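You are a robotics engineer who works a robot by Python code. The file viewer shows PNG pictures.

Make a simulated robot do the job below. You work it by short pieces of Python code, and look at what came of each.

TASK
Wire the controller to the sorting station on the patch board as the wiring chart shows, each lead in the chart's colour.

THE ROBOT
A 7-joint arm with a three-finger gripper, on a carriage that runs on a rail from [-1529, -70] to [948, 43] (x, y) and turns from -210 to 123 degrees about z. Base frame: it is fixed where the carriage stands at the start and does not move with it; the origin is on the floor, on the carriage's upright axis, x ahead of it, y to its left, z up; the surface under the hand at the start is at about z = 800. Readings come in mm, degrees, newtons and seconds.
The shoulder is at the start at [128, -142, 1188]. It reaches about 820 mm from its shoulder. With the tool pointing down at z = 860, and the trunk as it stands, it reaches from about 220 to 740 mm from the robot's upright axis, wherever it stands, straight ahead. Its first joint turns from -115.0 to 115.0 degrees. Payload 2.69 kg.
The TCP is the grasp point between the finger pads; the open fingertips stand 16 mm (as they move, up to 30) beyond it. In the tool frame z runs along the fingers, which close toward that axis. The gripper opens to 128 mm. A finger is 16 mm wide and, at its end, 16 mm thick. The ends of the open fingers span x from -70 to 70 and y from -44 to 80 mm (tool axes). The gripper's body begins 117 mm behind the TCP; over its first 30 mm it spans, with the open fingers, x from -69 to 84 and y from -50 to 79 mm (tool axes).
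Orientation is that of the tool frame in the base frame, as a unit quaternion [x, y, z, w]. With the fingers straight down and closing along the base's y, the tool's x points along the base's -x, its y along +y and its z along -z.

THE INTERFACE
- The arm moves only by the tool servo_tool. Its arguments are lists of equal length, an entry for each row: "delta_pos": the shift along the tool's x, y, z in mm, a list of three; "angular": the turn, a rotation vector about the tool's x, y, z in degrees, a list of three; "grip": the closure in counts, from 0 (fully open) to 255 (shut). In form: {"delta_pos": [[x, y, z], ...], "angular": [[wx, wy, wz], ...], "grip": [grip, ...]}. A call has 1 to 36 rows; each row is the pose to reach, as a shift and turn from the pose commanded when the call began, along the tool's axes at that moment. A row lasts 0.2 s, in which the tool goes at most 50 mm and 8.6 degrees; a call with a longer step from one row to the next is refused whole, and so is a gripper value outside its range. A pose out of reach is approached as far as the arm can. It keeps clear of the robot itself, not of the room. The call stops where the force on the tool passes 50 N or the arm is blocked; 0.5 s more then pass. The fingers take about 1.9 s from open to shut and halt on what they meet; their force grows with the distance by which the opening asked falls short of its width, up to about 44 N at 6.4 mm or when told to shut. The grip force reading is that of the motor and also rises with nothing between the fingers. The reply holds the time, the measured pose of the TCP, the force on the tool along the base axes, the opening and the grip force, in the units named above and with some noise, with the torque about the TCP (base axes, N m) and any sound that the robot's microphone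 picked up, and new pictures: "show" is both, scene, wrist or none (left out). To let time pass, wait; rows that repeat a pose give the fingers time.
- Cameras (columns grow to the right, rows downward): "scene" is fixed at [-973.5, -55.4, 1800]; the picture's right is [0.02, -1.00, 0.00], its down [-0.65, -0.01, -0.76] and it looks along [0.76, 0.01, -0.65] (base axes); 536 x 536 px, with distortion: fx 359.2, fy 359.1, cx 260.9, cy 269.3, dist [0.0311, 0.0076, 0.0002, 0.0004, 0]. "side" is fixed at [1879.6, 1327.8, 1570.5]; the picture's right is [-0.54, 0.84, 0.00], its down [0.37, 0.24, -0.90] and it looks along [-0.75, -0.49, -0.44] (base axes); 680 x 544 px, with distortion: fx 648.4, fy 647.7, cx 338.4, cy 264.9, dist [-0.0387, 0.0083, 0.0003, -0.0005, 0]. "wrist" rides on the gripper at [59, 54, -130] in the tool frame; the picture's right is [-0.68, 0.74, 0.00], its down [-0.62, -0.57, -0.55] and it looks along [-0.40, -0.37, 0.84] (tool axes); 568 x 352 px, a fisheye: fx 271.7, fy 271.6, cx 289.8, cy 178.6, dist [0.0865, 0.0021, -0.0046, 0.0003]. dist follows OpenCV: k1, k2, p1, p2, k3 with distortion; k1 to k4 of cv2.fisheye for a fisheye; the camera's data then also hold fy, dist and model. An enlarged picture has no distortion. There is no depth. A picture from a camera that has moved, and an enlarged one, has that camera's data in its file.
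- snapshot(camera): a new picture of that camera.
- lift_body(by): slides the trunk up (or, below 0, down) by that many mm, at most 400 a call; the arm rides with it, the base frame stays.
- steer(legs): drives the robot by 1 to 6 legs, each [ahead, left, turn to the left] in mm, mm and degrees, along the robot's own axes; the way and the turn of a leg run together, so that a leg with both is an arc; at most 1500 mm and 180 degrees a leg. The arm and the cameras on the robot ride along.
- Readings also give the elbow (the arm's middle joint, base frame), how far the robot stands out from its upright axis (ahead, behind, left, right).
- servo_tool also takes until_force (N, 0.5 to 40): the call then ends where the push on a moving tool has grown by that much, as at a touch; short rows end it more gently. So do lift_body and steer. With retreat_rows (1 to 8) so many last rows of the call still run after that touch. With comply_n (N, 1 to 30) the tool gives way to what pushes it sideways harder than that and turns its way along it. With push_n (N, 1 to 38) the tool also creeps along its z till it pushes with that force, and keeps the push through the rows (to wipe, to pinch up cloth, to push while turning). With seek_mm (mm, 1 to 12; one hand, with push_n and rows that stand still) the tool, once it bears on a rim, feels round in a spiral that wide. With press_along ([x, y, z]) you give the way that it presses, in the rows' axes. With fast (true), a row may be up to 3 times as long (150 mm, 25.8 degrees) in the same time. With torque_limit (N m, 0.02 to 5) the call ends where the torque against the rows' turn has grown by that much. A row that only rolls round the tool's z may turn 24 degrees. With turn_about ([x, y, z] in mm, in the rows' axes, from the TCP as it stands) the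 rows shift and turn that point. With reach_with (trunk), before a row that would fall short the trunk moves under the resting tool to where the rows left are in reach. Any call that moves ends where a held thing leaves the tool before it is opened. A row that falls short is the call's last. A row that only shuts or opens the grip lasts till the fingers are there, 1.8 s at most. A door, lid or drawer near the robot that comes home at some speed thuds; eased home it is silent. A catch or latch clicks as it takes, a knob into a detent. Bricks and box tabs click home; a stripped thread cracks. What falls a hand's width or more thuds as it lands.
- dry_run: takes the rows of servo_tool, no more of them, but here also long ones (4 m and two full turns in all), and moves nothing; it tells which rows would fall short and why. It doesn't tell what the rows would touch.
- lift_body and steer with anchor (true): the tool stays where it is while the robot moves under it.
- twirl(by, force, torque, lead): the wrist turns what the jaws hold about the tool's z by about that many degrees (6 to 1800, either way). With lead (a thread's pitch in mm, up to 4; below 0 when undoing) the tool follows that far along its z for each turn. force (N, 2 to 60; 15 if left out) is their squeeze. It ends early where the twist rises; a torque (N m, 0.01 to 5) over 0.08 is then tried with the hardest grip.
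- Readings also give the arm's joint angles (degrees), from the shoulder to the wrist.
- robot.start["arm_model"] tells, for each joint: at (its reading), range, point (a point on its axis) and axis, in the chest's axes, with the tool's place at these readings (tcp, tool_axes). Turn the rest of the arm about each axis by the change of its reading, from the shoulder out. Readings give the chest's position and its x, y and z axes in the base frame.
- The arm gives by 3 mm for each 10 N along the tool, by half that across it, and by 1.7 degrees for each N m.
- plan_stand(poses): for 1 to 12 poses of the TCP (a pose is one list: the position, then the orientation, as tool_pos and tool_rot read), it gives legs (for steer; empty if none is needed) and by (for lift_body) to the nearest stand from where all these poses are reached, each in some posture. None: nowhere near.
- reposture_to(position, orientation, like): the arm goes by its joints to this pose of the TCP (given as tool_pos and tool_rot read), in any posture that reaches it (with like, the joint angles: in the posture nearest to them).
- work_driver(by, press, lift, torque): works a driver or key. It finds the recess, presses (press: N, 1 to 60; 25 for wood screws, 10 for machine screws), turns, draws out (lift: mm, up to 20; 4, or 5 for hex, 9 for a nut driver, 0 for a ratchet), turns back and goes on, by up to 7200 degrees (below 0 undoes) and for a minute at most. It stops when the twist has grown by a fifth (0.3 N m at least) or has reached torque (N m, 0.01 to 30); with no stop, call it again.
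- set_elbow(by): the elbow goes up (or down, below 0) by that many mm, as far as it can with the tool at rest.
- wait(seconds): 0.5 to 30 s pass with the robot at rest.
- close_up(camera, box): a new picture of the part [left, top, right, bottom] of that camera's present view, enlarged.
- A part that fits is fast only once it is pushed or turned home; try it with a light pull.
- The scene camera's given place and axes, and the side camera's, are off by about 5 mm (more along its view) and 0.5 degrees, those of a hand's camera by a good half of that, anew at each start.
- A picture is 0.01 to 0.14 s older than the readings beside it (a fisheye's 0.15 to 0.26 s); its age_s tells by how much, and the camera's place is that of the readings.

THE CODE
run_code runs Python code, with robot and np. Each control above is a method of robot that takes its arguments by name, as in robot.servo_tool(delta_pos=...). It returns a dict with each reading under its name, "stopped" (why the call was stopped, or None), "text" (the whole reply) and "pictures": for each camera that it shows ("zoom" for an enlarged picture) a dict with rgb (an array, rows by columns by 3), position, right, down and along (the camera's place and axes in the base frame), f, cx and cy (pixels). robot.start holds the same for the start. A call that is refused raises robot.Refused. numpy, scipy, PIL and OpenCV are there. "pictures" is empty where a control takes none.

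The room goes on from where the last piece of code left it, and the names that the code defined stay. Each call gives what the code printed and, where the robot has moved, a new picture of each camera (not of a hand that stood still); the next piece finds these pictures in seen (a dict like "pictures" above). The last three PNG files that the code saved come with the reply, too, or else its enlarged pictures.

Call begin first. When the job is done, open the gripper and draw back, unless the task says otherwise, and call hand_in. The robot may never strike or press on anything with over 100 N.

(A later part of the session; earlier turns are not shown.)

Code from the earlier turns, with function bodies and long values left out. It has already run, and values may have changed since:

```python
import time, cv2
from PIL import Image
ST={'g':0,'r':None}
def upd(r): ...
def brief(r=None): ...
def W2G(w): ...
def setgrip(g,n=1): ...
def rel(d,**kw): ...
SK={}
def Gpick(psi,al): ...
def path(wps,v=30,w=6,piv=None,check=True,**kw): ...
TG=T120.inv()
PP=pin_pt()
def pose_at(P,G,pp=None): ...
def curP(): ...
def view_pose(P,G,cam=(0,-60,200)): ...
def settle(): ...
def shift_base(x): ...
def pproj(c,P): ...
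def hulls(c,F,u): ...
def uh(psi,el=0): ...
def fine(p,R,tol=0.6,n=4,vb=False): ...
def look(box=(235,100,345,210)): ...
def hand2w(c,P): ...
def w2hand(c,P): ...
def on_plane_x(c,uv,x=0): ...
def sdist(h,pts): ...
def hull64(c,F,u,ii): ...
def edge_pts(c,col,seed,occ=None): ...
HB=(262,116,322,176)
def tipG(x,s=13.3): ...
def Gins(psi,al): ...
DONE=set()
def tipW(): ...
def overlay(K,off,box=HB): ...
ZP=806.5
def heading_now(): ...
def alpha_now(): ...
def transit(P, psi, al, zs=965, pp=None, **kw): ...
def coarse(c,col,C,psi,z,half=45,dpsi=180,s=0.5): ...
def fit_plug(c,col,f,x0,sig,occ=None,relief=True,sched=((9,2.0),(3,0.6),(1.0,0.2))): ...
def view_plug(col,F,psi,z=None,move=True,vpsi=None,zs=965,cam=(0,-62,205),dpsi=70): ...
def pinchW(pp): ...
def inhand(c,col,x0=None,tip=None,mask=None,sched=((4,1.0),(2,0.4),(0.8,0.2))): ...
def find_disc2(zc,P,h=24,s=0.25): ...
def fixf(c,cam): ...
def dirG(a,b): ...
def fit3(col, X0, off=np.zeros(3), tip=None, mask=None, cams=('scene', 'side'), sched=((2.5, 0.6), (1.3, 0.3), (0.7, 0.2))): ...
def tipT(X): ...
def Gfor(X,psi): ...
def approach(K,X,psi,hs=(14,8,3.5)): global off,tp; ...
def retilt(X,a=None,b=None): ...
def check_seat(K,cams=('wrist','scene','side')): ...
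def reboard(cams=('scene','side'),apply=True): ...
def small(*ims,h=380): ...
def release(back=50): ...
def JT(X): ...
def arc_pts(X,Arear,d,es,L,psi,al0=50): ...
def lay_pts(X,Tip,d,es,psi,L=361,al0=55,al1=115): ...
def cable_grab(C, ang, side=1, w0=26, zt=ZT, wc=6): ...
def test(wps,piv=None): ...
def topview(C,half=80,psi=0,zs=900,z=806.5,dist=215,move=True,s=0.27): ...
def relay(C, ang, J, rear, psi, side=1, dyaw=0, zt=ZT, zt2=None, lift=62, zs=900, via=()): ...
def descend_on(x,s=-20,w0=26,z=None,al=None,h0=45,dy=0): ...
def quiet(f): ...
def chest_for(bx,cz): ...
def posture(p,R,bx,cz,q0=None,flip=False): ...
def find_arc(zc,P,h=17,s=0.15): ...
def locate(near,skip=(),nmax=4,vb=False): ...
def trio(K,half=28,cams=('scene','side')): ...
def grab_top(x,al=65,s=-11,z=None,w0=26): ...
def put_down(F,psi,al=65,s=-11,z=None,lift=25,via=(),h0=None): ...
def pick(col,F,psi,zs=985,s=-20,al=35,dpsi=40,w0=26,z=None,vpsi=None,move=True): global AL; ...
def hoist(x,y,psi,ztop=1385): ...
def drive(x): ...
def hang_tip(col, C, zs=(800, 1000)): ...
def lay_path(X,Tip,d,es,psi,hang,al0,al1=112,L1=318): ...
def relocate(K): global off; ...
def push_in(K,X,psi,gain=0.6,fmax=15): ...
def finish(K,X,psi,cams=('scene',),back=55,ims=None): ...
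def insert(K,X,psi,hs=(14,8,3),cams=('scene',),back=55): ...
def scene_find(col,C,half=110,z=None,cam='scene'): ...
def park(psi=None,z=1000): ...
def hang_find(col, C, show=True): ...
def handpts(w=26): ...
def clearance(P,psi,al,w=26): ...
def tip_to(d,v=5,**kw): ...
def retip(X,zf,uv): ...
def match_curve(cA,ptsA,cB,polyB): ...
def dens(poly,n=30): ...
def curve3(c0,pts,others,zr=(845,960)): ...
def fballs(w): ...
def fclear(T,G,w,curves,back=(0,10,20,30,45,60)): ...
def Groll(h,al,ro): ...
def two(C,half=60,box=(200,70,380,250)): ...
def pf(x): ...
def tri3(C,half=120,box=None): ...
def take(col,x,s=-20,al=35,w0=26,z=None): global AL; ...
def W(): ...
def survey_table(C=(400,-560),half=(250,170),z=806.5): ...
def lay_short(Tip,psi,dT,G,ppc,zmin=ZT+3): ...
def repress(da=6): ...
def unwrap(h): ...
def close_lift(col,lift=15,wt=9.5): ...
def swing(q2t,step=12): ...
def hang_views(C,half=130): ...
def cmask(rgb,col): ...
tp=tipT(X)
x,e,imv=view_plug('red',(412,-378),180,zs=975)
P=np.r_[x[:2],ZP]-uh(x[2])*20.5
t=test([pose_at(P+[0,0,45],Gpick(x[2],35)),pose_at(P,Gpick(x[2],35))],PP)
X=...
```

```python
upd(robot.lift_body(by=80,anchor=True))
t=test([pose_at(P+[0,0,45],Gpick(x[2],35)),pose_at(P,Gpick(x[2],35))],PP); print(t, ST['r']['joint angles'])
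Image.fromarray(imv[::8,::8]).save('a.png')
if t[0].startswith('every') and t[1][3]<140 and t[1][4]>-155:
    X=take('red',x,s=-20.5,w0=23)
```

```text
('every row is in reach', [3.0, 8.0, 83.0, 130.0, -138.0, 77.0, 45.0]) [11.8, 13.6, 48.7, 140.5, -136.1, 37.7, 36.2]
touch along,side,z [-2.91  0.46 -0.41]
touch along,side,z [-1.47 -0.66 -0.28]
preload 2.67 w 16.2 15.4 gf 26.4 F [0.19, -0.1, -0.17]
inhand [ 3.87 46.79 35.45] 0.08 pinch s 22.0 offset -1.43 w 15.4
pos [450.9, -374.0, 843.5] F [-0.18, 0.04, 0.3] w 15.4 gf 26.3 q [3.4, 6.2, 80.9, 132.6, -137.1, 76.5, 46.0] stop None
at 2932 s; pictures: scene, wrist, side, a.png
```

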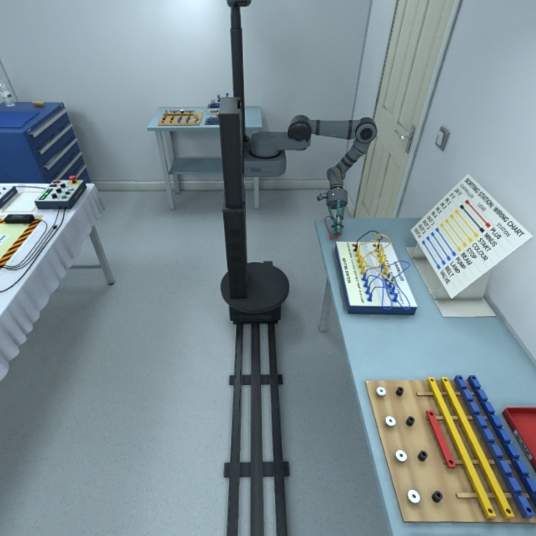

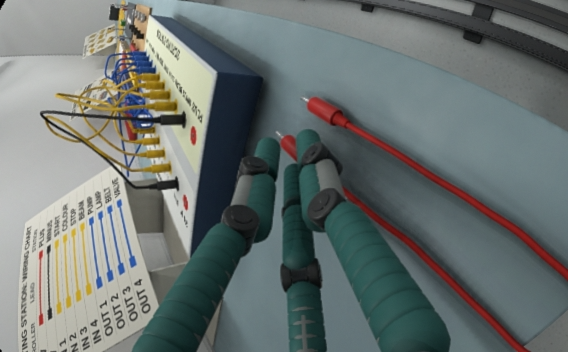

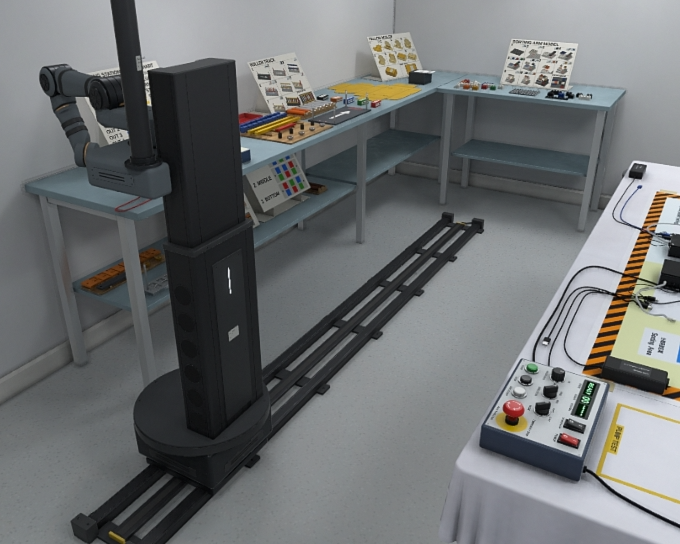

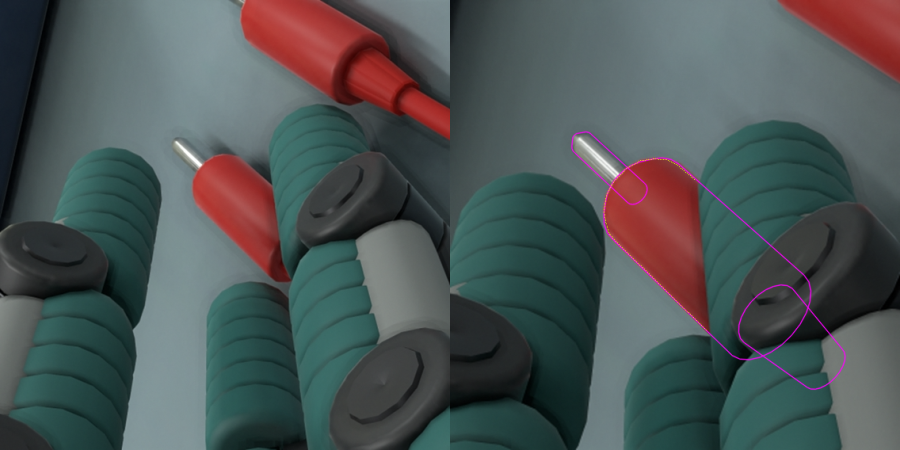

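```python
quiet(lambda:rel([0,0,-20],v=2,until_force=3)); settle(); setgrip(W2G(21),2); rel([0,0,4],v=3); settle()
p0=curP(); rel([-2.2,0,0],v=2); settle(); print(curP()-p0)
AL=35; X,im=close_lift('red'); Image.fromarray(im).save('a.png'); brief()
```

```text
[-1.  -1.1 -1.1]
preload 2.92 w 16.1 15.6 gf 26.8 F [0.49, -0.52, 0.09]
inhand [ 3.19 45.41 35.18] 0.08 pinch s 20.5 offset -1.09 w 15.6
pos [447.1, -374.0, 845.8] F [-0.33, -0.21, 0.29] w 15.6 gf 26.0 q [4.1, 5.7, 80.3, 133.0, -137.2, 76.4, 45.7] stop None
at 2947 s; pictures: scene, wrist, side, a.png
```

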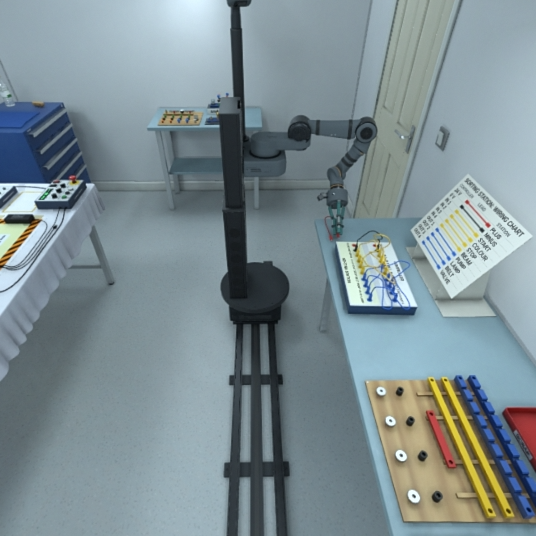

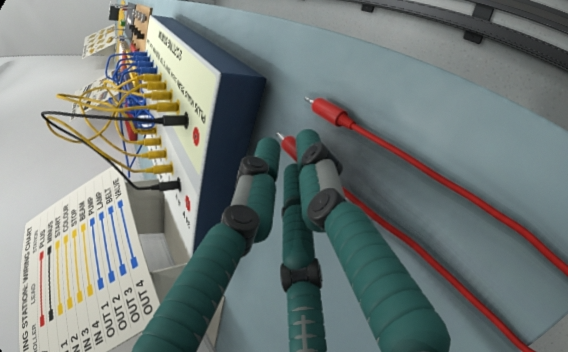

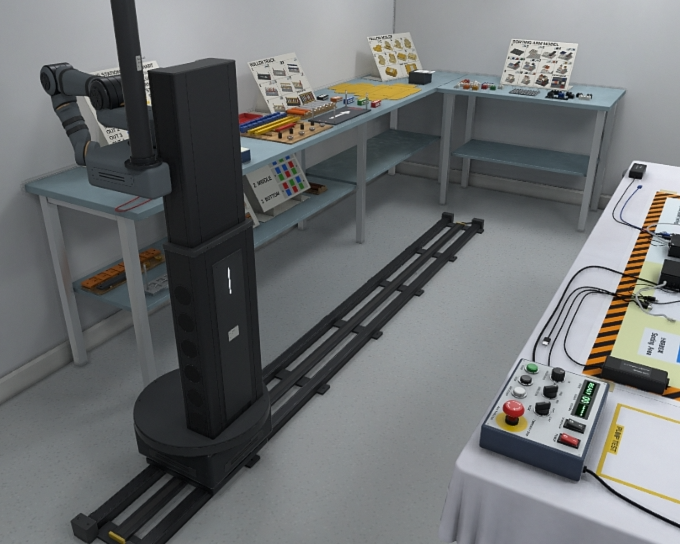

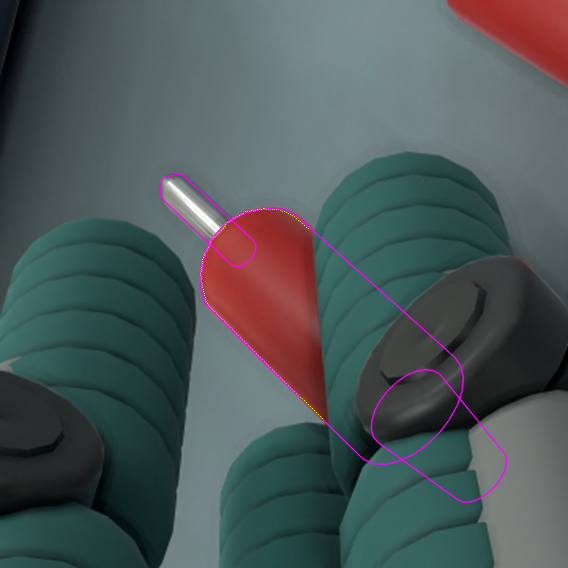

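```python
wp=[pose_at([425,-385,860],Gpick(178,45)),pose_at([410,-405,900],Gpick(168,62)),pose_at([395,-420,920],Gpick(150,78))]
print(test(wp,PP)); path(wp,piv=PP,v=6,w=3,until_force=4); settle(); brief()
V=hang_views([450,-400,850],160); Image.fromarray(small(*[v['rgb'] for v in V],h=500)).save('a.png')
```

```text
('every row is in reach', [27.0, 11.0, 37.0, 116.0, -34.0, 33.0, -51.0])
pos [394.8, -419.0, 948.1] F [0.01, -0.2, -0.12] w 15.6 gf 26.9 q [27.4, 10.5, 36.9, 116.1, -34.2, 33.1, -50.7] stop None
at 2954 s; pictures: scene, wrist, side, a.png
```

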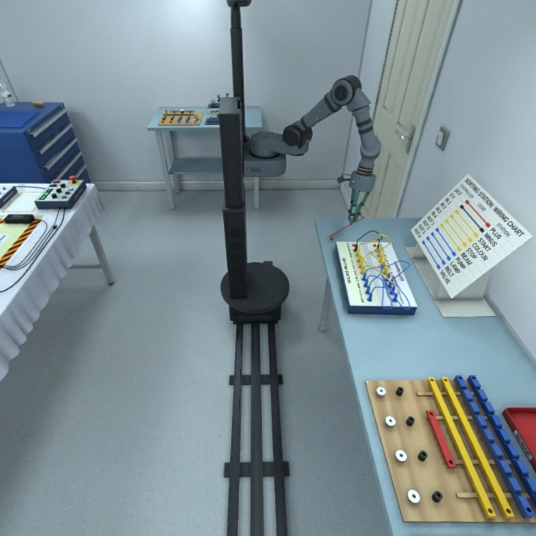

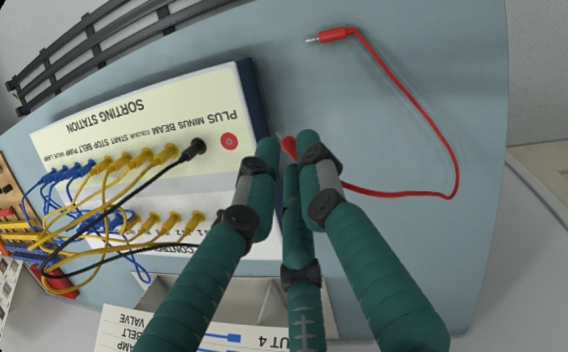

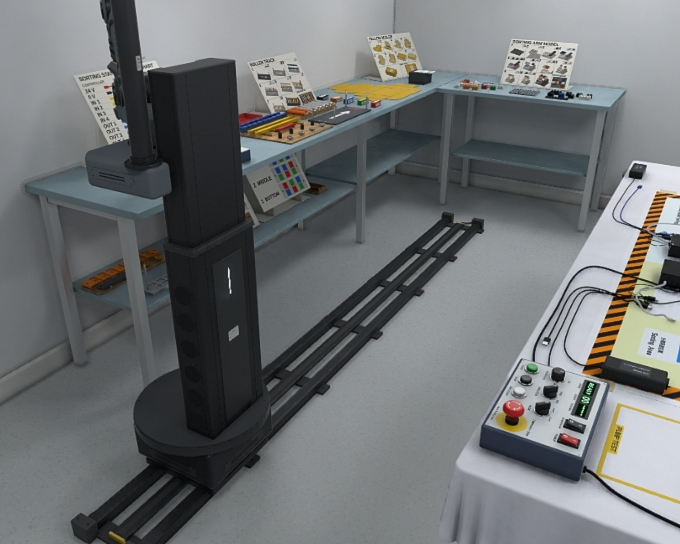

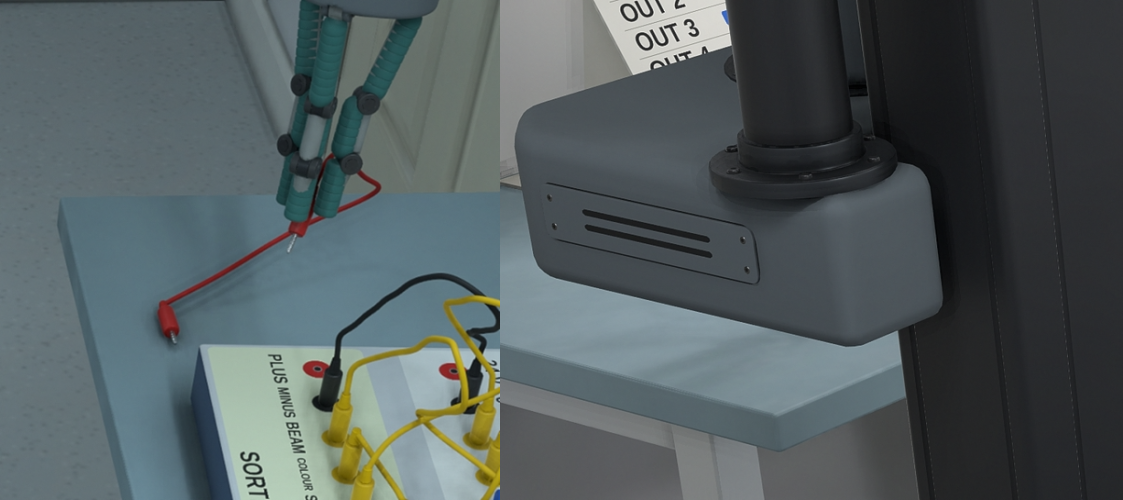

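```python
K='PLUS'; PSI=102; tp=tipT(X); G=Gfor(X,PSI)
wp=[pose_at([375,-420,925],Gpick(128,100))]
print(test(wp,PP)); path(wp,piv=PP,v=6,w=3,until_force=4)
upd(robot.lift_body(by=1126-ST['r']['chest position'][2],anchor=True)); brief()
wp=[pose_at([350,-415,920],Gpick(112,115)),pose_at(SK[K]+[18,4,26],G,tp)]
print(test(wp,PP)); path(wp,piv=PP,v=6,w=3,until_force=4); settle(); brief()
off,n=locate(K,vb=True)
X1,im=fit3('red',X,off,cams=('scene',)); print(X,X1)
Image.fromarray(im).save('a.png')
```

```text
('every row is in reach', [43.0, 10.0, 37.0, 113.0, 11.0, 36.0, -84.0])
pos [368.4, -411.0, 952.6] F [0.4, 0.9, -0.9] w 15.6 gf 26.2 q [44.0, 8.2, 26.1, 109.7, 0.3, 51.8, -80.8] stop None
('every row is in reach', [55.0, 17.0, 32.0, 123.0, 53.0, 45.0, -120.0])
pos [322.9, -396.7, 929.2] F [-0.21, -0.1, -0.12] w 15.6 gf 25.9 q [53.4, 19.0, 32.1, 122.6, 52.6, 45.6, -119.9] stop None
loc [('PLUS', 1, np.float64(9.61)), ('MINUS', 0.6, np.float64(9.53)), ('BEAM', 0.8, np.float64(9.61)), ('COLOUR', 0.6, np.float64(9.54))] [ 0.67 -0.17  0.24] res 0.06
fit3 [-0.59  3.55 43.94 39.11 -1.18] [147, 31] [0.15, 0.19]
[ 0.    3.19 45.41 35.18  0.  ] [-0.59  3.55 43.94 39.11 -1.18]
at 2962 s; pictures: scene, wrist, side, a.png
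```

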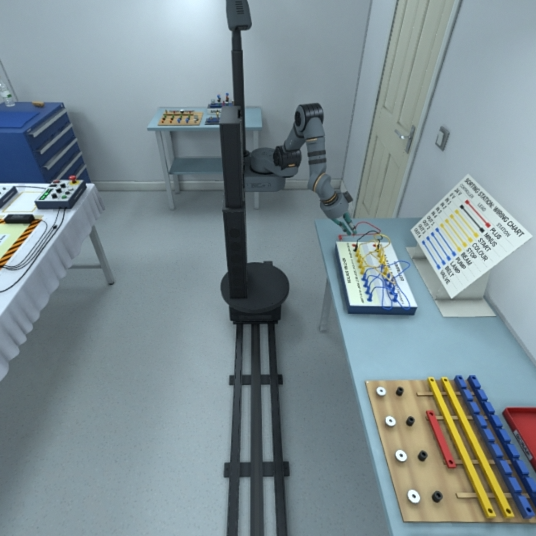

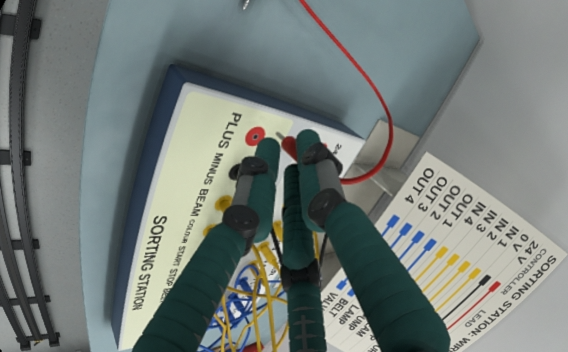

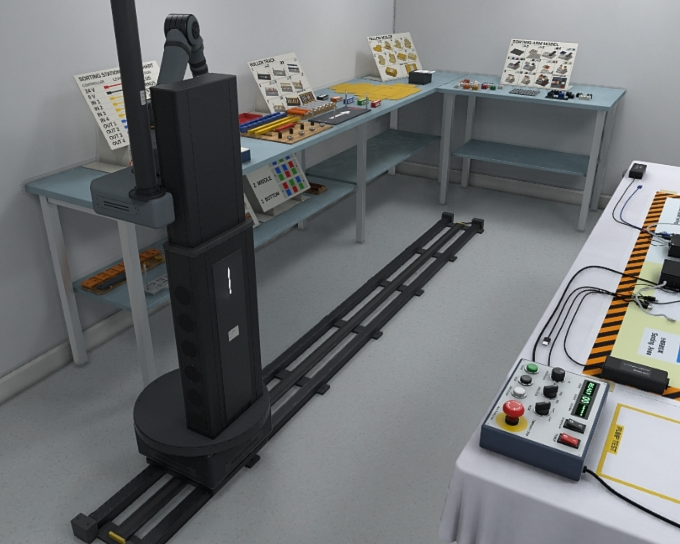

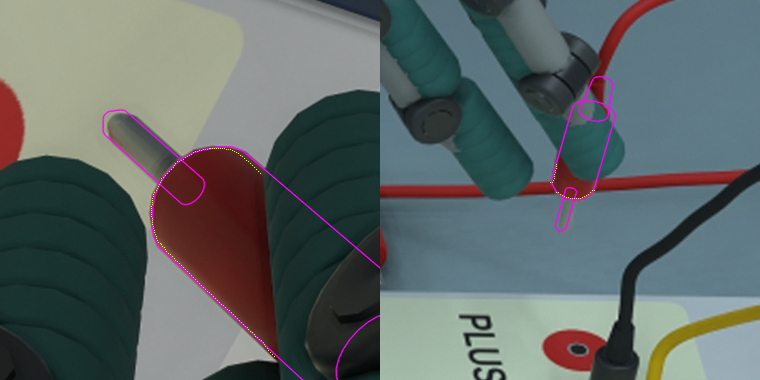

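```python
X=(X+X1)/2; tp=tipT(X); G=Gfor(X,PSI)
path([pose_at(SK[K]+off+[3,0,17],G,tp)],v=4,w=2,piv=PP,until_force=4); settle()
off,n=locate(K); X2,im=fit3('red',X,off,cams=('scene',))
def tipcrop(X2):
    cw=look(HB); im=cw['rgb']; Gc=cw['tR']*TG; F=cw['tp']+Gc.apply(X2[:3]); u=Gc.apply(dirG(X2[3],X2[4])); m=pproj(cw,F+12.3*u)
    x0_,y0_=int(m[0])-50,int(m[1])-50
    cr=cv2.resize(im[y0_:y0_+125,x0_:x0_+125],None,fx=4,fy=4,interpolation=cv2.INTER_CUBIC); cr=np.clip(cr*1.5,0,255).astype(np.uint8)
    for k in range(0,500,100): cr[k,::4]=(255,0,255); cr[::4,k]=(255,0,255)
    print('model tip',m,'origin',x0_,y0_); return cr
Image.fromarray(im).save('a.png'); Image.fromarray(tipcrop(X2)).save('b.png')
```

```text
fit3 [-0.63  3.58 43.86 39.09 -1.1 ] [147, 29] [0.2, 0.22]
model tip [162.77 183.83] origin 112 133
at 2965 s; pictures: scene, wrist, side, a.png, b.png
```

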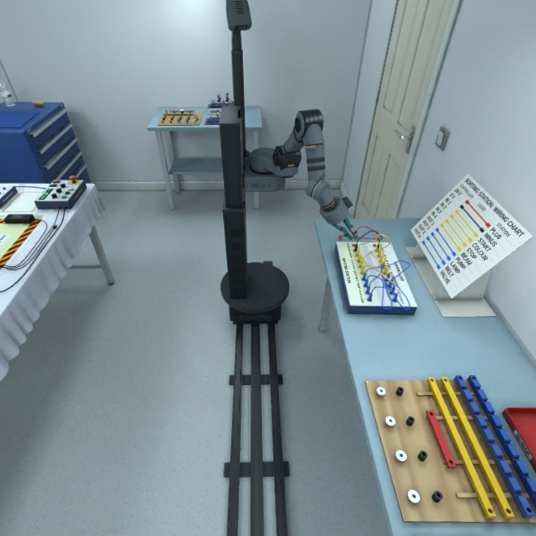

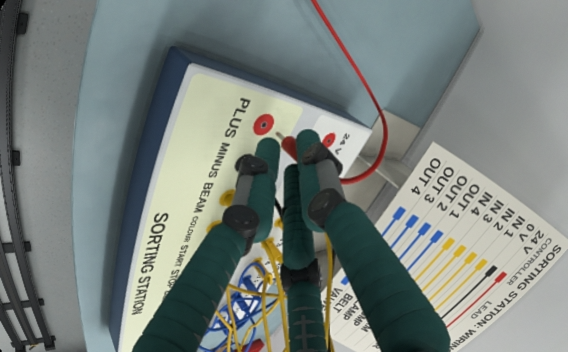

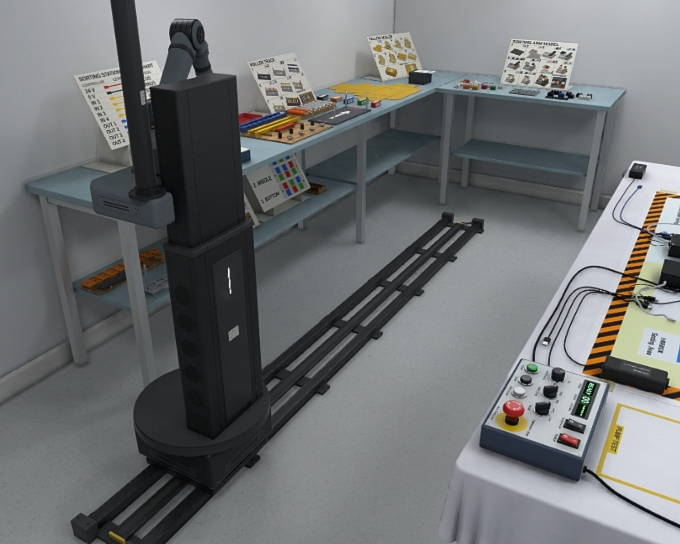

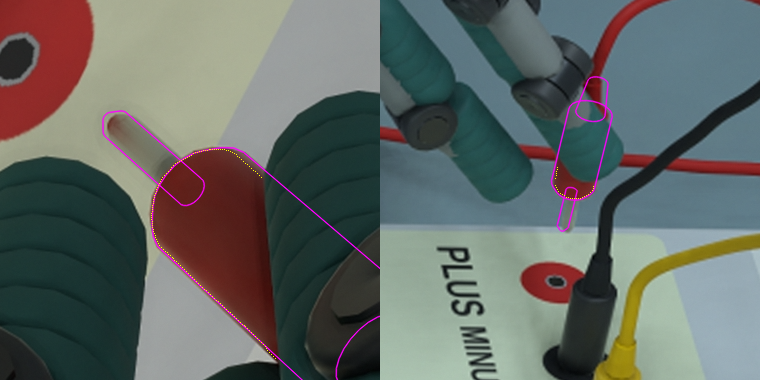

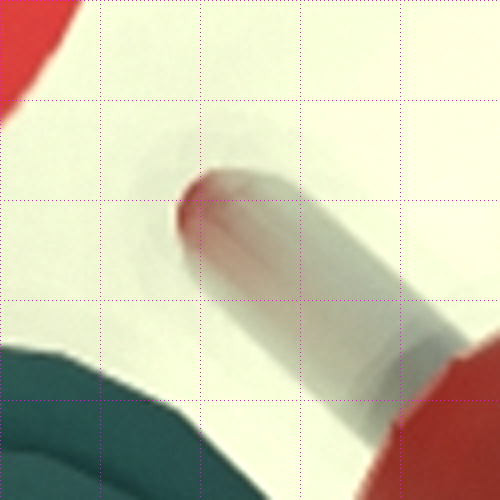

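```python
X3,im=fit3('red',X,off,cams=('scene',),tip=np.array([170.5,188.5])); X=0.8*X3+0.2*X2
approach(K,X,PSI,hs=(12,7,2.5))
Image.fromarray(np.vstack([im,trio(K,cams=('scene',))])).save('a.png')
```

```text
fit3 [-0.46  3.3  44.17 35.49  0.83] [146, 31] [0.21, 0.19]
h 12 [-0.9  -0.03 12.03] 3 [0.05, -0.37, 0.06]
h 7 [0.69 0.47 7.57] 4 [0.11, -0.04, 0.08]
h 2.5 [ 0.43 -0.2   1.11] 4 [0.27, 0.34, 0.16]
at 2969 s; pictures: scene, wrist, side, a.png
```

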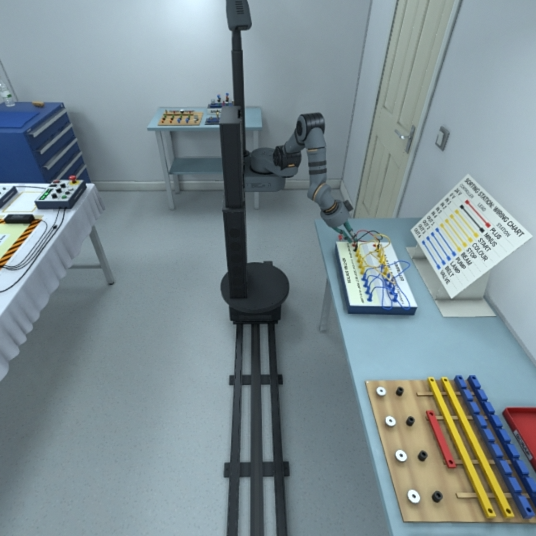

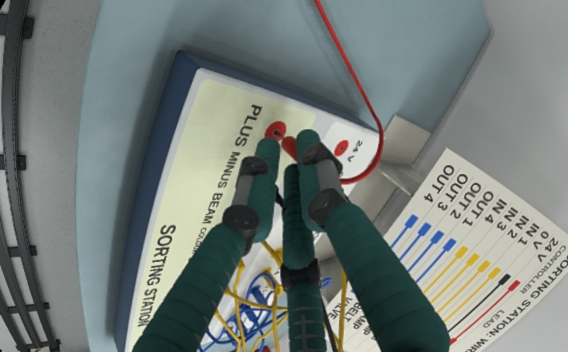

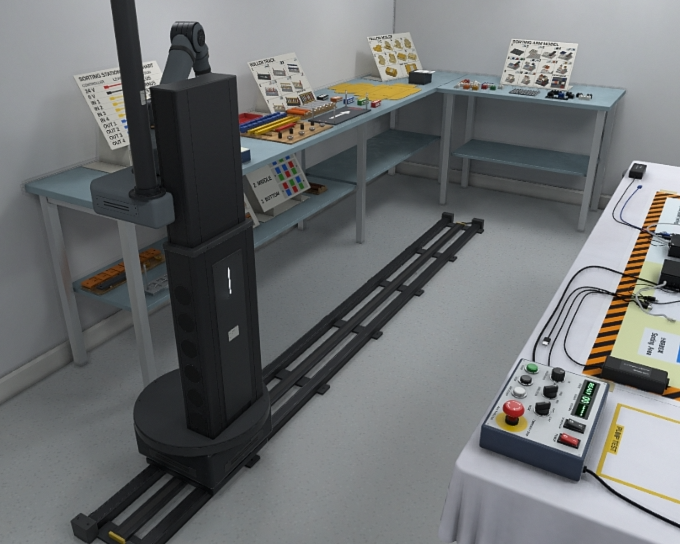

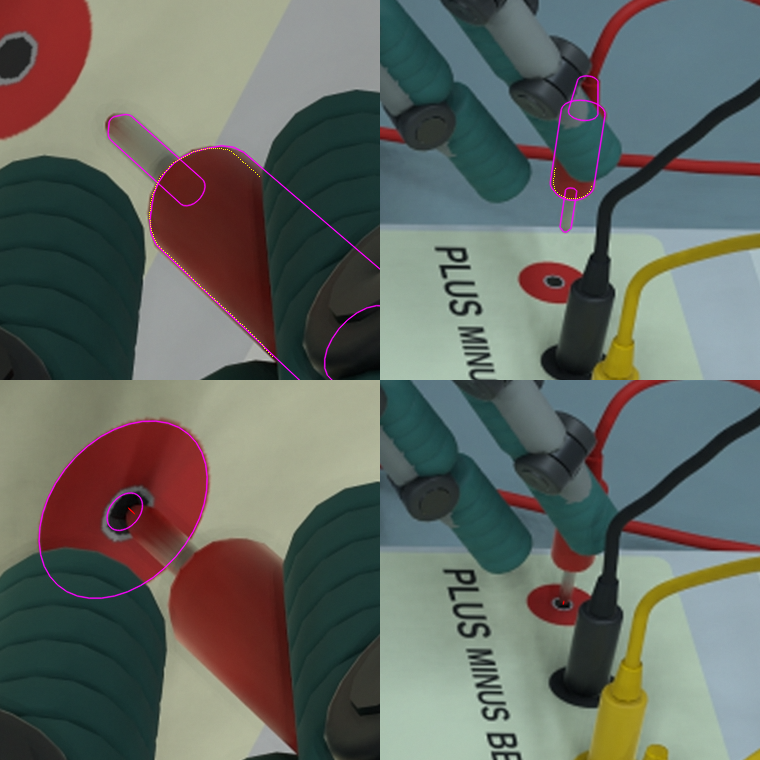

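```python
ok=push_in(K,X,PSI); print(ok); brief()
Image.fromarray(trio(K,cams=('scene',))).save('a.png')
```

```text
entry [ 0.08 -0.03 -3.34] [0.39, -0.28, 2.56]
push [  0.11  -0.5  -13.05] 4 stopped True [0.58, 0.36, 2.63] 15.6
True
pos [304.1, -401.9, 887.2] F [0.58, 0.36, 2.63] w 15.6 gf 26.0 q [53.1, 20.6, 42.1, 117.1, 57.7, 45.3, -126.8] stop None
at 2976 s; pictures: scene, wrist, side, a.png
```

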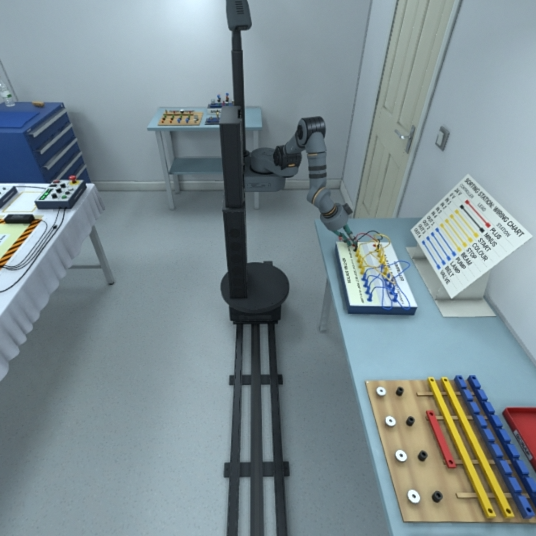

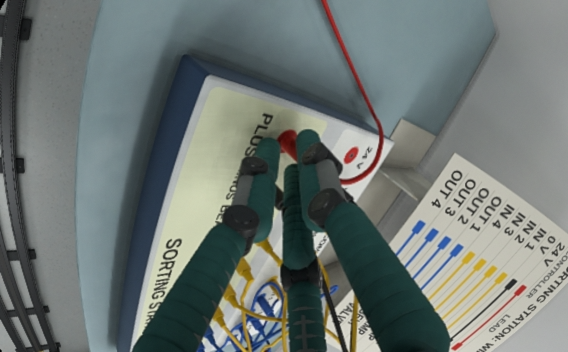

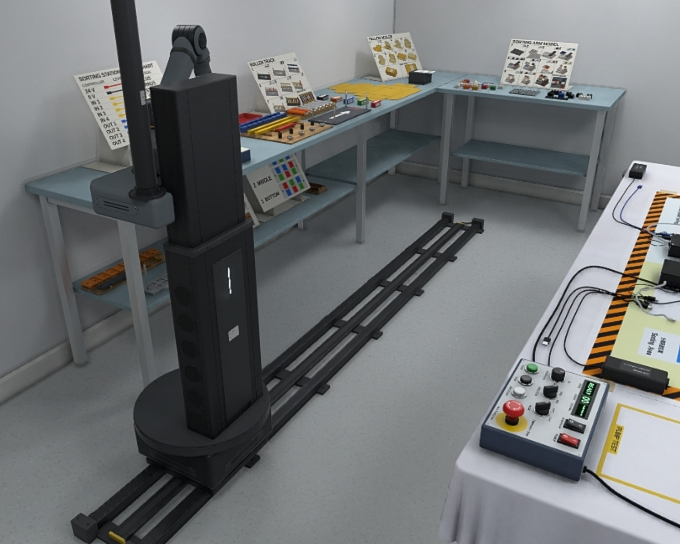

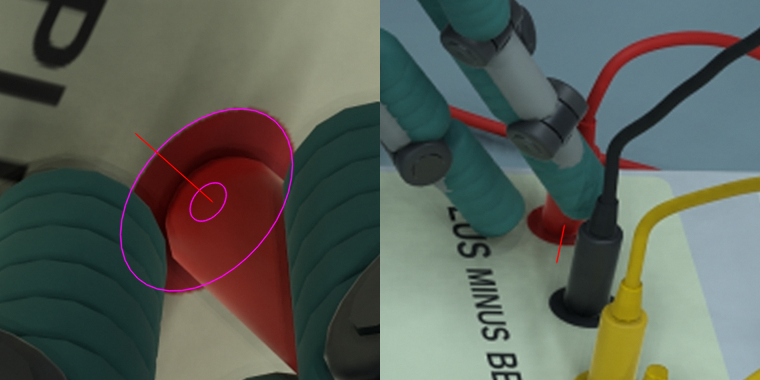

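```python
repress(5); repress(2)
release(40); DONE.add(K)
Image.fromarray(check_seat(K,cams=('wrist','scene'))).save('a.png'); brief()
```

```text
pos [304.2, -402.8, 888.6] F [0.41, -1.78, 4.12] w 15.6 gf 27.1 q [52.5, 18.1, 40.1, 116.0, 52.1, 41.4, -116.3] stop None
pinch before [-0.73 -0.02 19.91] after [-0.3  -0.24 19.15] True
pos [304.2, -403.0, 888.6] F [0.79, -0.03, 2.77] w 15.6 gf 27.8 q [52.4, 18.1, 40.0, 116.0, 51.9, 41.3, -115.9] stop None
pos [304.6, -403.9, 889.8] F [1.45, -0.22, 4.13] w 15.6 gf 27.7 q [52.2, 17.0, 39.4, 115.2, 48.9, 40.0, -110.9] stop None
pinch before [-0.31 -0.24 19.15] after [-0.48 -0.21 19.45] True
pos [304.8, -403.9, 889.9] F [-0.14, -0.21, 2.96] w 15.6 gf 27.3 q [51.8, 17.2, 39.1, 115.6, 49.1, 39.4, -110.6] stop None
pos [299.2, -386.3, 931.7] F [-0.25, 0.23, 0.25] w 26.5 gf 0.2 q [54.8, 16.1, 31.9, 115.5, 38.2, 45.7, -102.9] stop None
at 2988 s; pictures: scene, wrist, side, a.png
```

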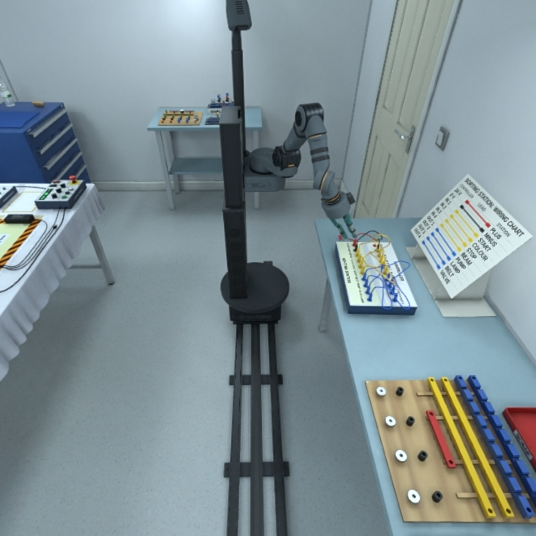

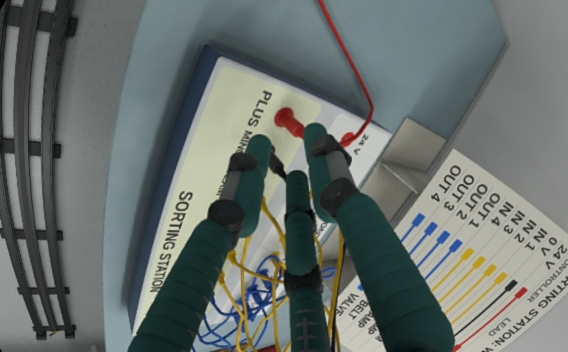

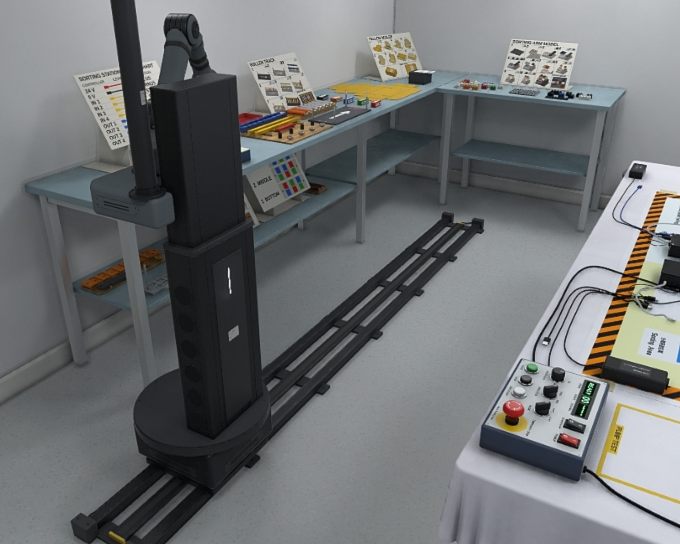

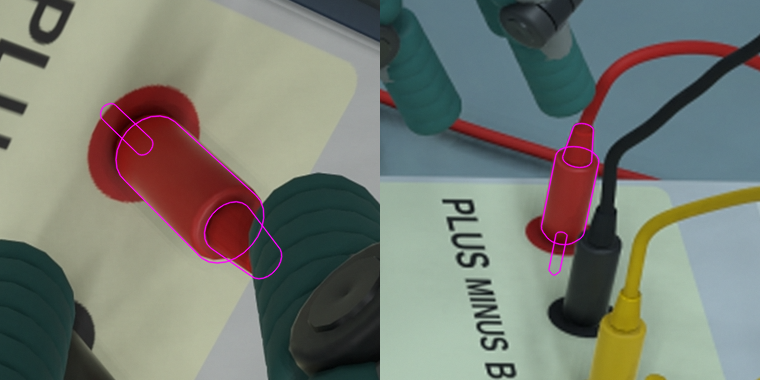

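```python
wp=[pose_at([330,-375,950],Gpick(110,105)),pose_at([410,-380,975],Gpick(135,85))]
print(test(wp,PP)); path(wp,piv=PP,v=10,w=4)
upd(robot.lift_body(by=80,anchor=True))
p,R=view_pose(np.array([420,-410,820.]),Gpick(170,80),(0,-62,320)); print(p)
path([(p,R)],piv=PP,v=12,w=4); settle(); brief()
Image.fromarray(survey_table((420,-440),(170,150))).save('a.png')
```

```text
('every row is in reach', [37.0, 5.0, 13.0, 115.0, -23.0, 61.0, -67.0])
[ 444.7  -377.79  988.3 ]
pos [444.3, -376.6, 988.1] F [0.23, -0.04, -0.2] w 26.5 gf 0.3 q [31.2, 3.9, 20.4, 136.6, -32.8, 24.4, -63.5] stop None
at 2997 s; pictures: scene, wrist, side, a.png
```

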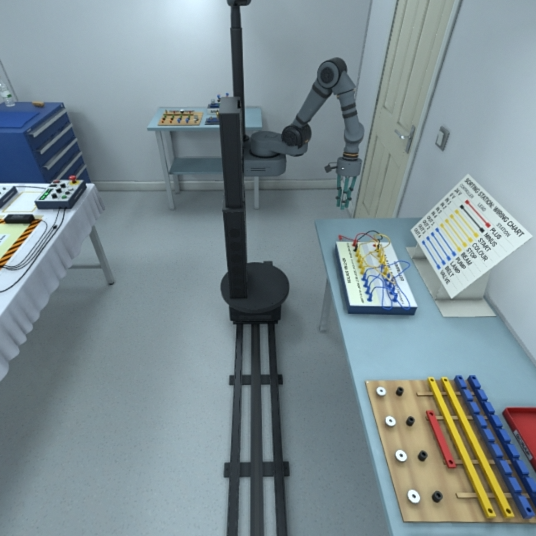

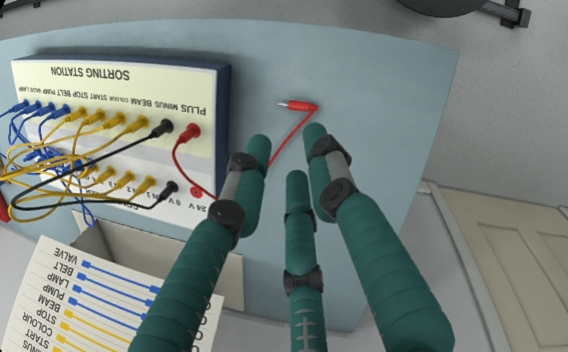

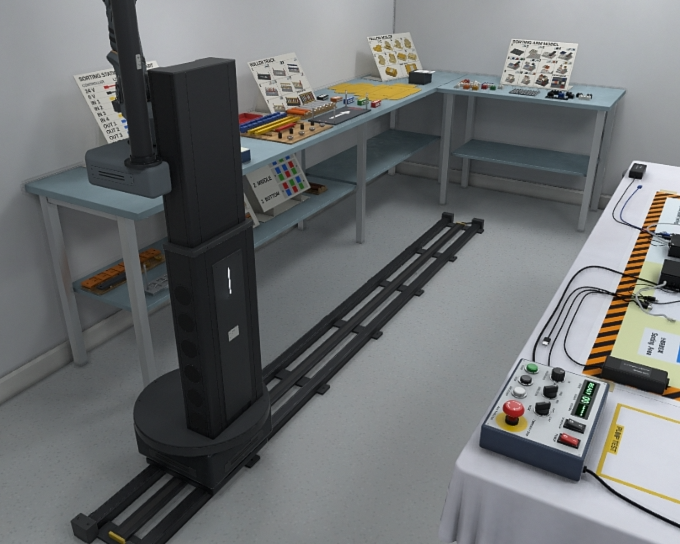

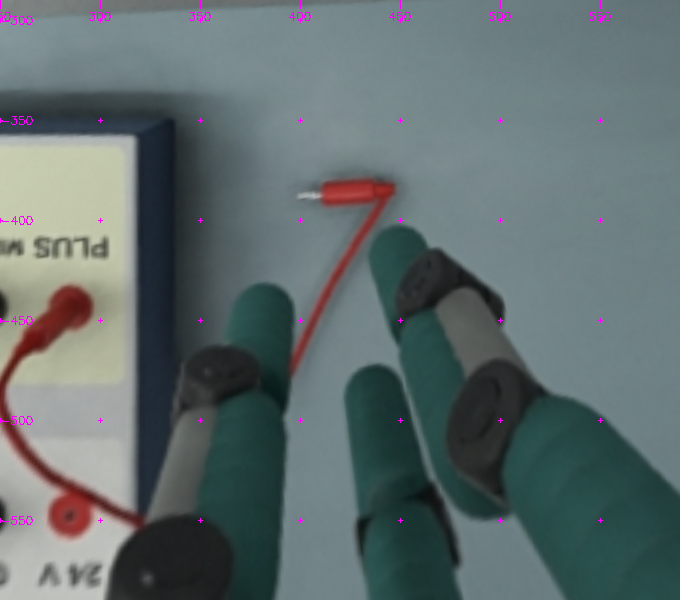

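```python
x,e,imv=view_plug('red',(411,-387),184,zs=900)
grab_top(x,s=-9,w0=24); im0=look()['rgb']
J=np.r_[x[:2],0]-36*uh(x[2]); F=J+[8,-22,0]+36*uh(132); print(F)
put_down(F[:2],132,s=-9,lift=10)
x,e,imv2=view_plug('red',F[:2],135,zs=890)
Image.fromarray(small(imv,im0,imv2,h=400)).save('a.png'); brief()
```

```text
plug [ 413.08 -387.59  183.91] score 566 err 0.13 204
touch along,side,z [ 0.73  1.89 -3.5 ]
w 16.1 gf 13.3
[ 432.9  -380.38    0.  ]
plug [ 433.17 -380.09  133.36] score 606 err 0.12 209
pos [440.8, -421.2, 879.3] F [0.18, -0.18, 0.23] w 27.0 gf 0.1 q [6.7, 35.3, 48.1, 112.9, -33.9, 25.3, -34.4] stop None
at 3026 s; pictures: scene, wrist, side, a.png
```

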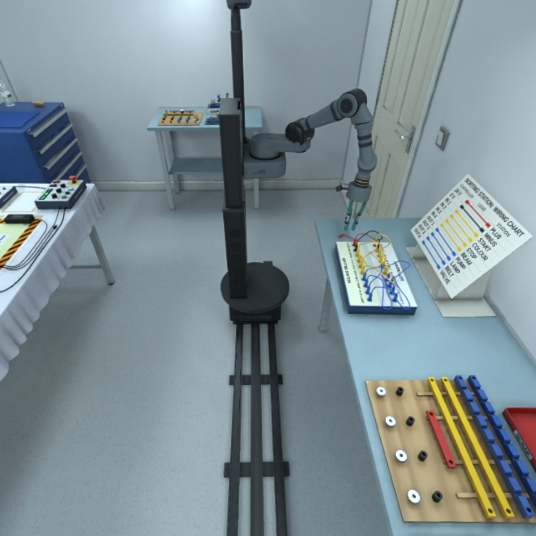

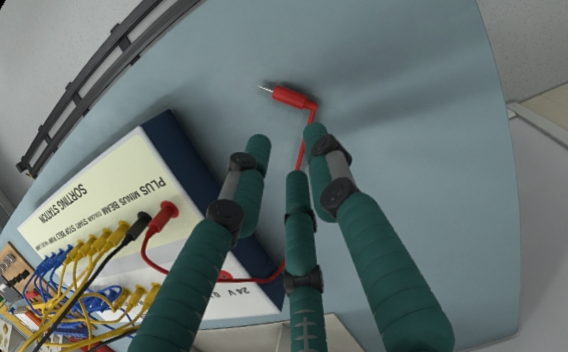

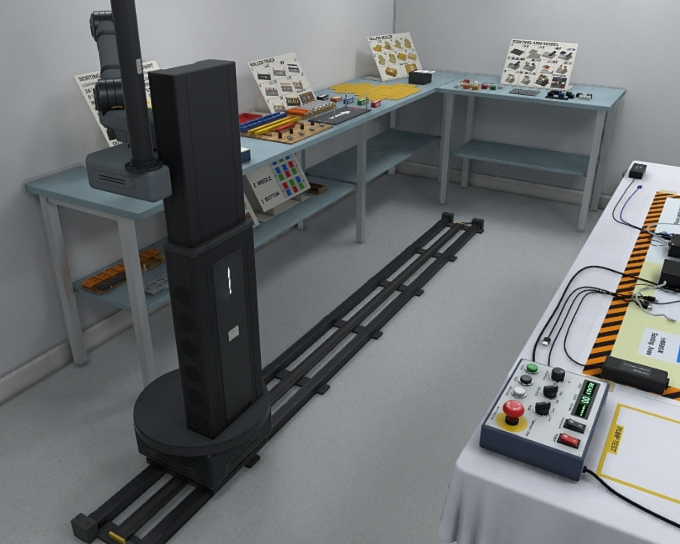

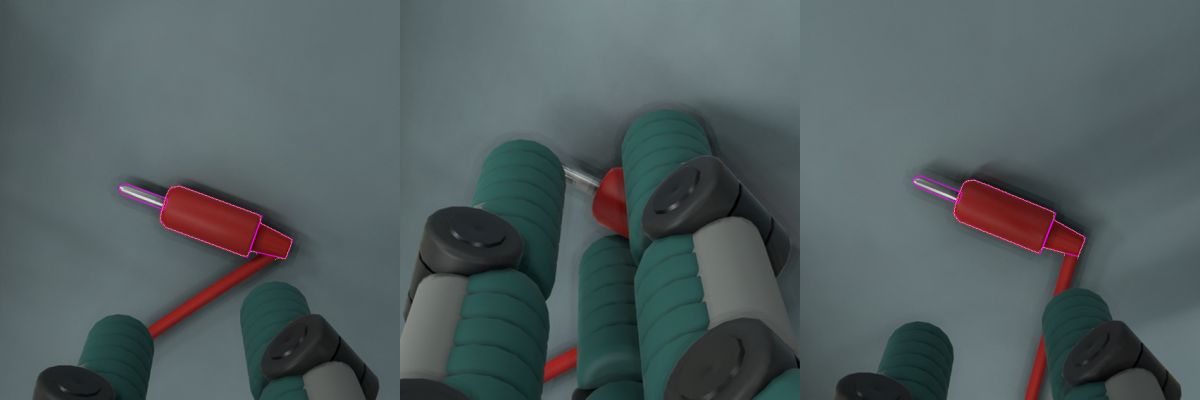

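```python
P=np.r_[x[:2],ZP]-uh(x[2])*20.5
t=test([pose_at(P+[0,0,45],Gpick(x[2],35)),pose_at(P,Gpick(x[2],35))],PP); print(t, ST['r']['joint angles'],clearance(P,x[2],35))
Image.fromarray(imv[::8,::8]).save('a.png')
if t[0].startswith('every') and 10<t[1][3]<140 and t[1][4]>-155:
    X=take('red',x,s=-20.3)
```

```text
('every row is in reach', [-3.0, 20.0, 84.0, 76.0, -71.0, 80.0, -12.0]) [6.7, 35.3, 48.1, 112.9, -33.9, 25.3, -34.4] {'board': None, 'plug': (114.3, 'PLUS'), 'chart': 999}
touch along,side,z [-0.94  1.56 -1.28]
preload 3.12 w 16.1 16.1 gf 27.6 F [0.44, -0.27, -0.21]
inhand [ 4.35 45.74 35.71] 0.08 pinch s 21.5 offset -0.53 w 16.1
pos [459.0, -409.7, 844.6] F [-0.28, 0.7, 0.11] w 16.1 gf 28.0 q [-2.0, 19.4, 80.8, 78.4, -71.3, 80.2, -11.7] stop None
at 3045 s; pictures: scene, wrist, side, a.png
```

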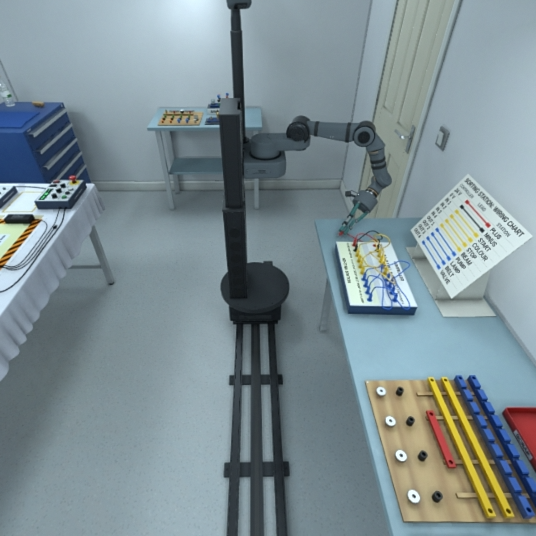

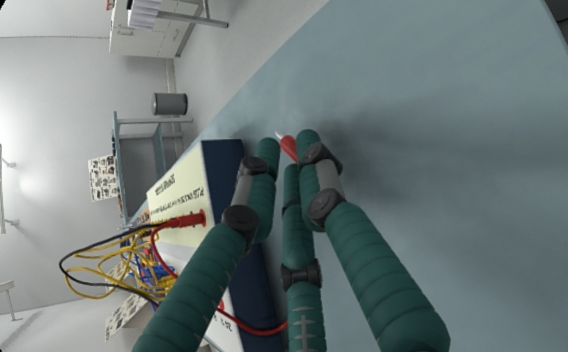

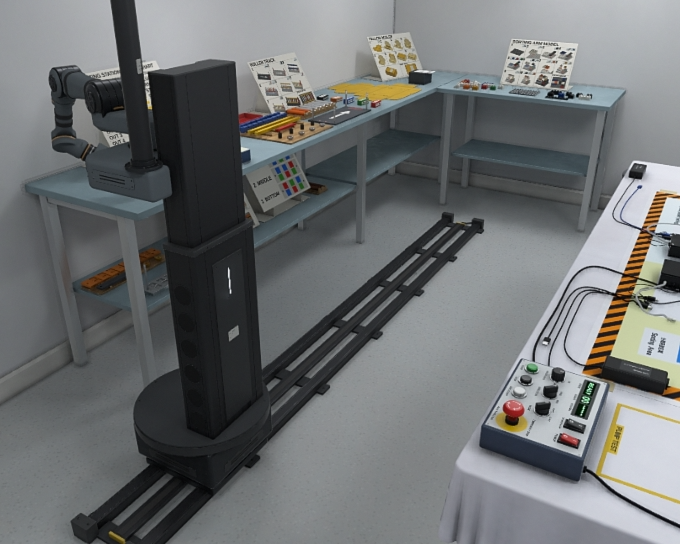

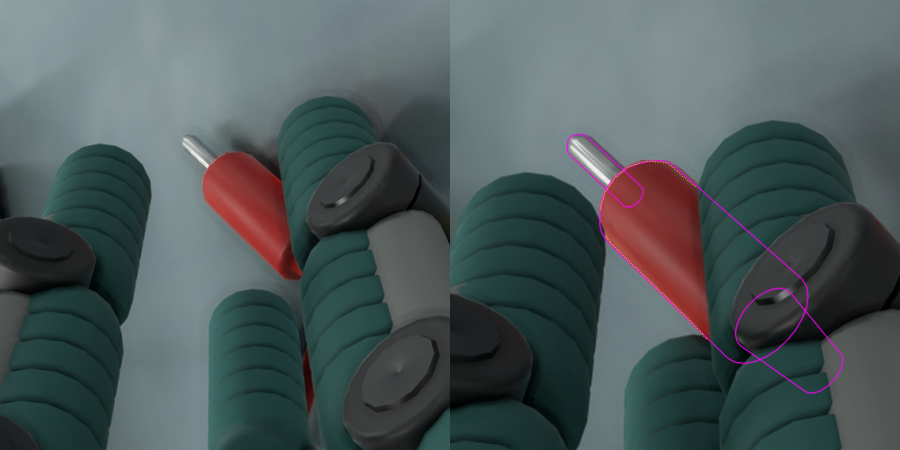

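```python
wp=[pose_at([455,-400,860],Gpick(125,48)),pose_at([480,-400,900],Gpick(100,62)),pose_at([505,-400,940],Gpick(60,72))]
print(test(wp,PP)); path(wp,piv=PP,v=6,w=3,until_force=4); settle(); brief()
wp=[pose_at([520,-410,990],Gpick(20,75)),pose_at([500,-420,1050],Gpick(-15,78))]
print(test(wp,PP)); path(wp,piv=PP,v=6,w=3,until_force=3); settle(); brief()
V=hang_views([380,-450,950],160); Image.fromarray(small(*[v['rgb'] for v in V],h=500)).save('a.png')
```

```text
('every row is in reach', [-2.0, 46.0, 40.0, 100.0, -22.0, 67.0, 3.0])
pos [504.4, -399.1, 968.7] F [-0.04, -0.07, -0.58] w 16.1 gf 27.7 q [-0.7, 45.1, 40.0, 101.5, -21.8, 66.1, 3.4] stop None
('every row is in reach', [-4.0, 59.0, 22.0, 101.0, -11.0, 76.0, 57.0])
pos [502.4, -421.7, 1080.5] F [-0.42, 0.51, 0.01] w 16.1 gf 27.6 q [-3.8, 58.1, 21.6, 101.3, -10.5, 76.0, 57.0] stop None
at 3059 s; pictures: scene, wrist, side, a.png
```

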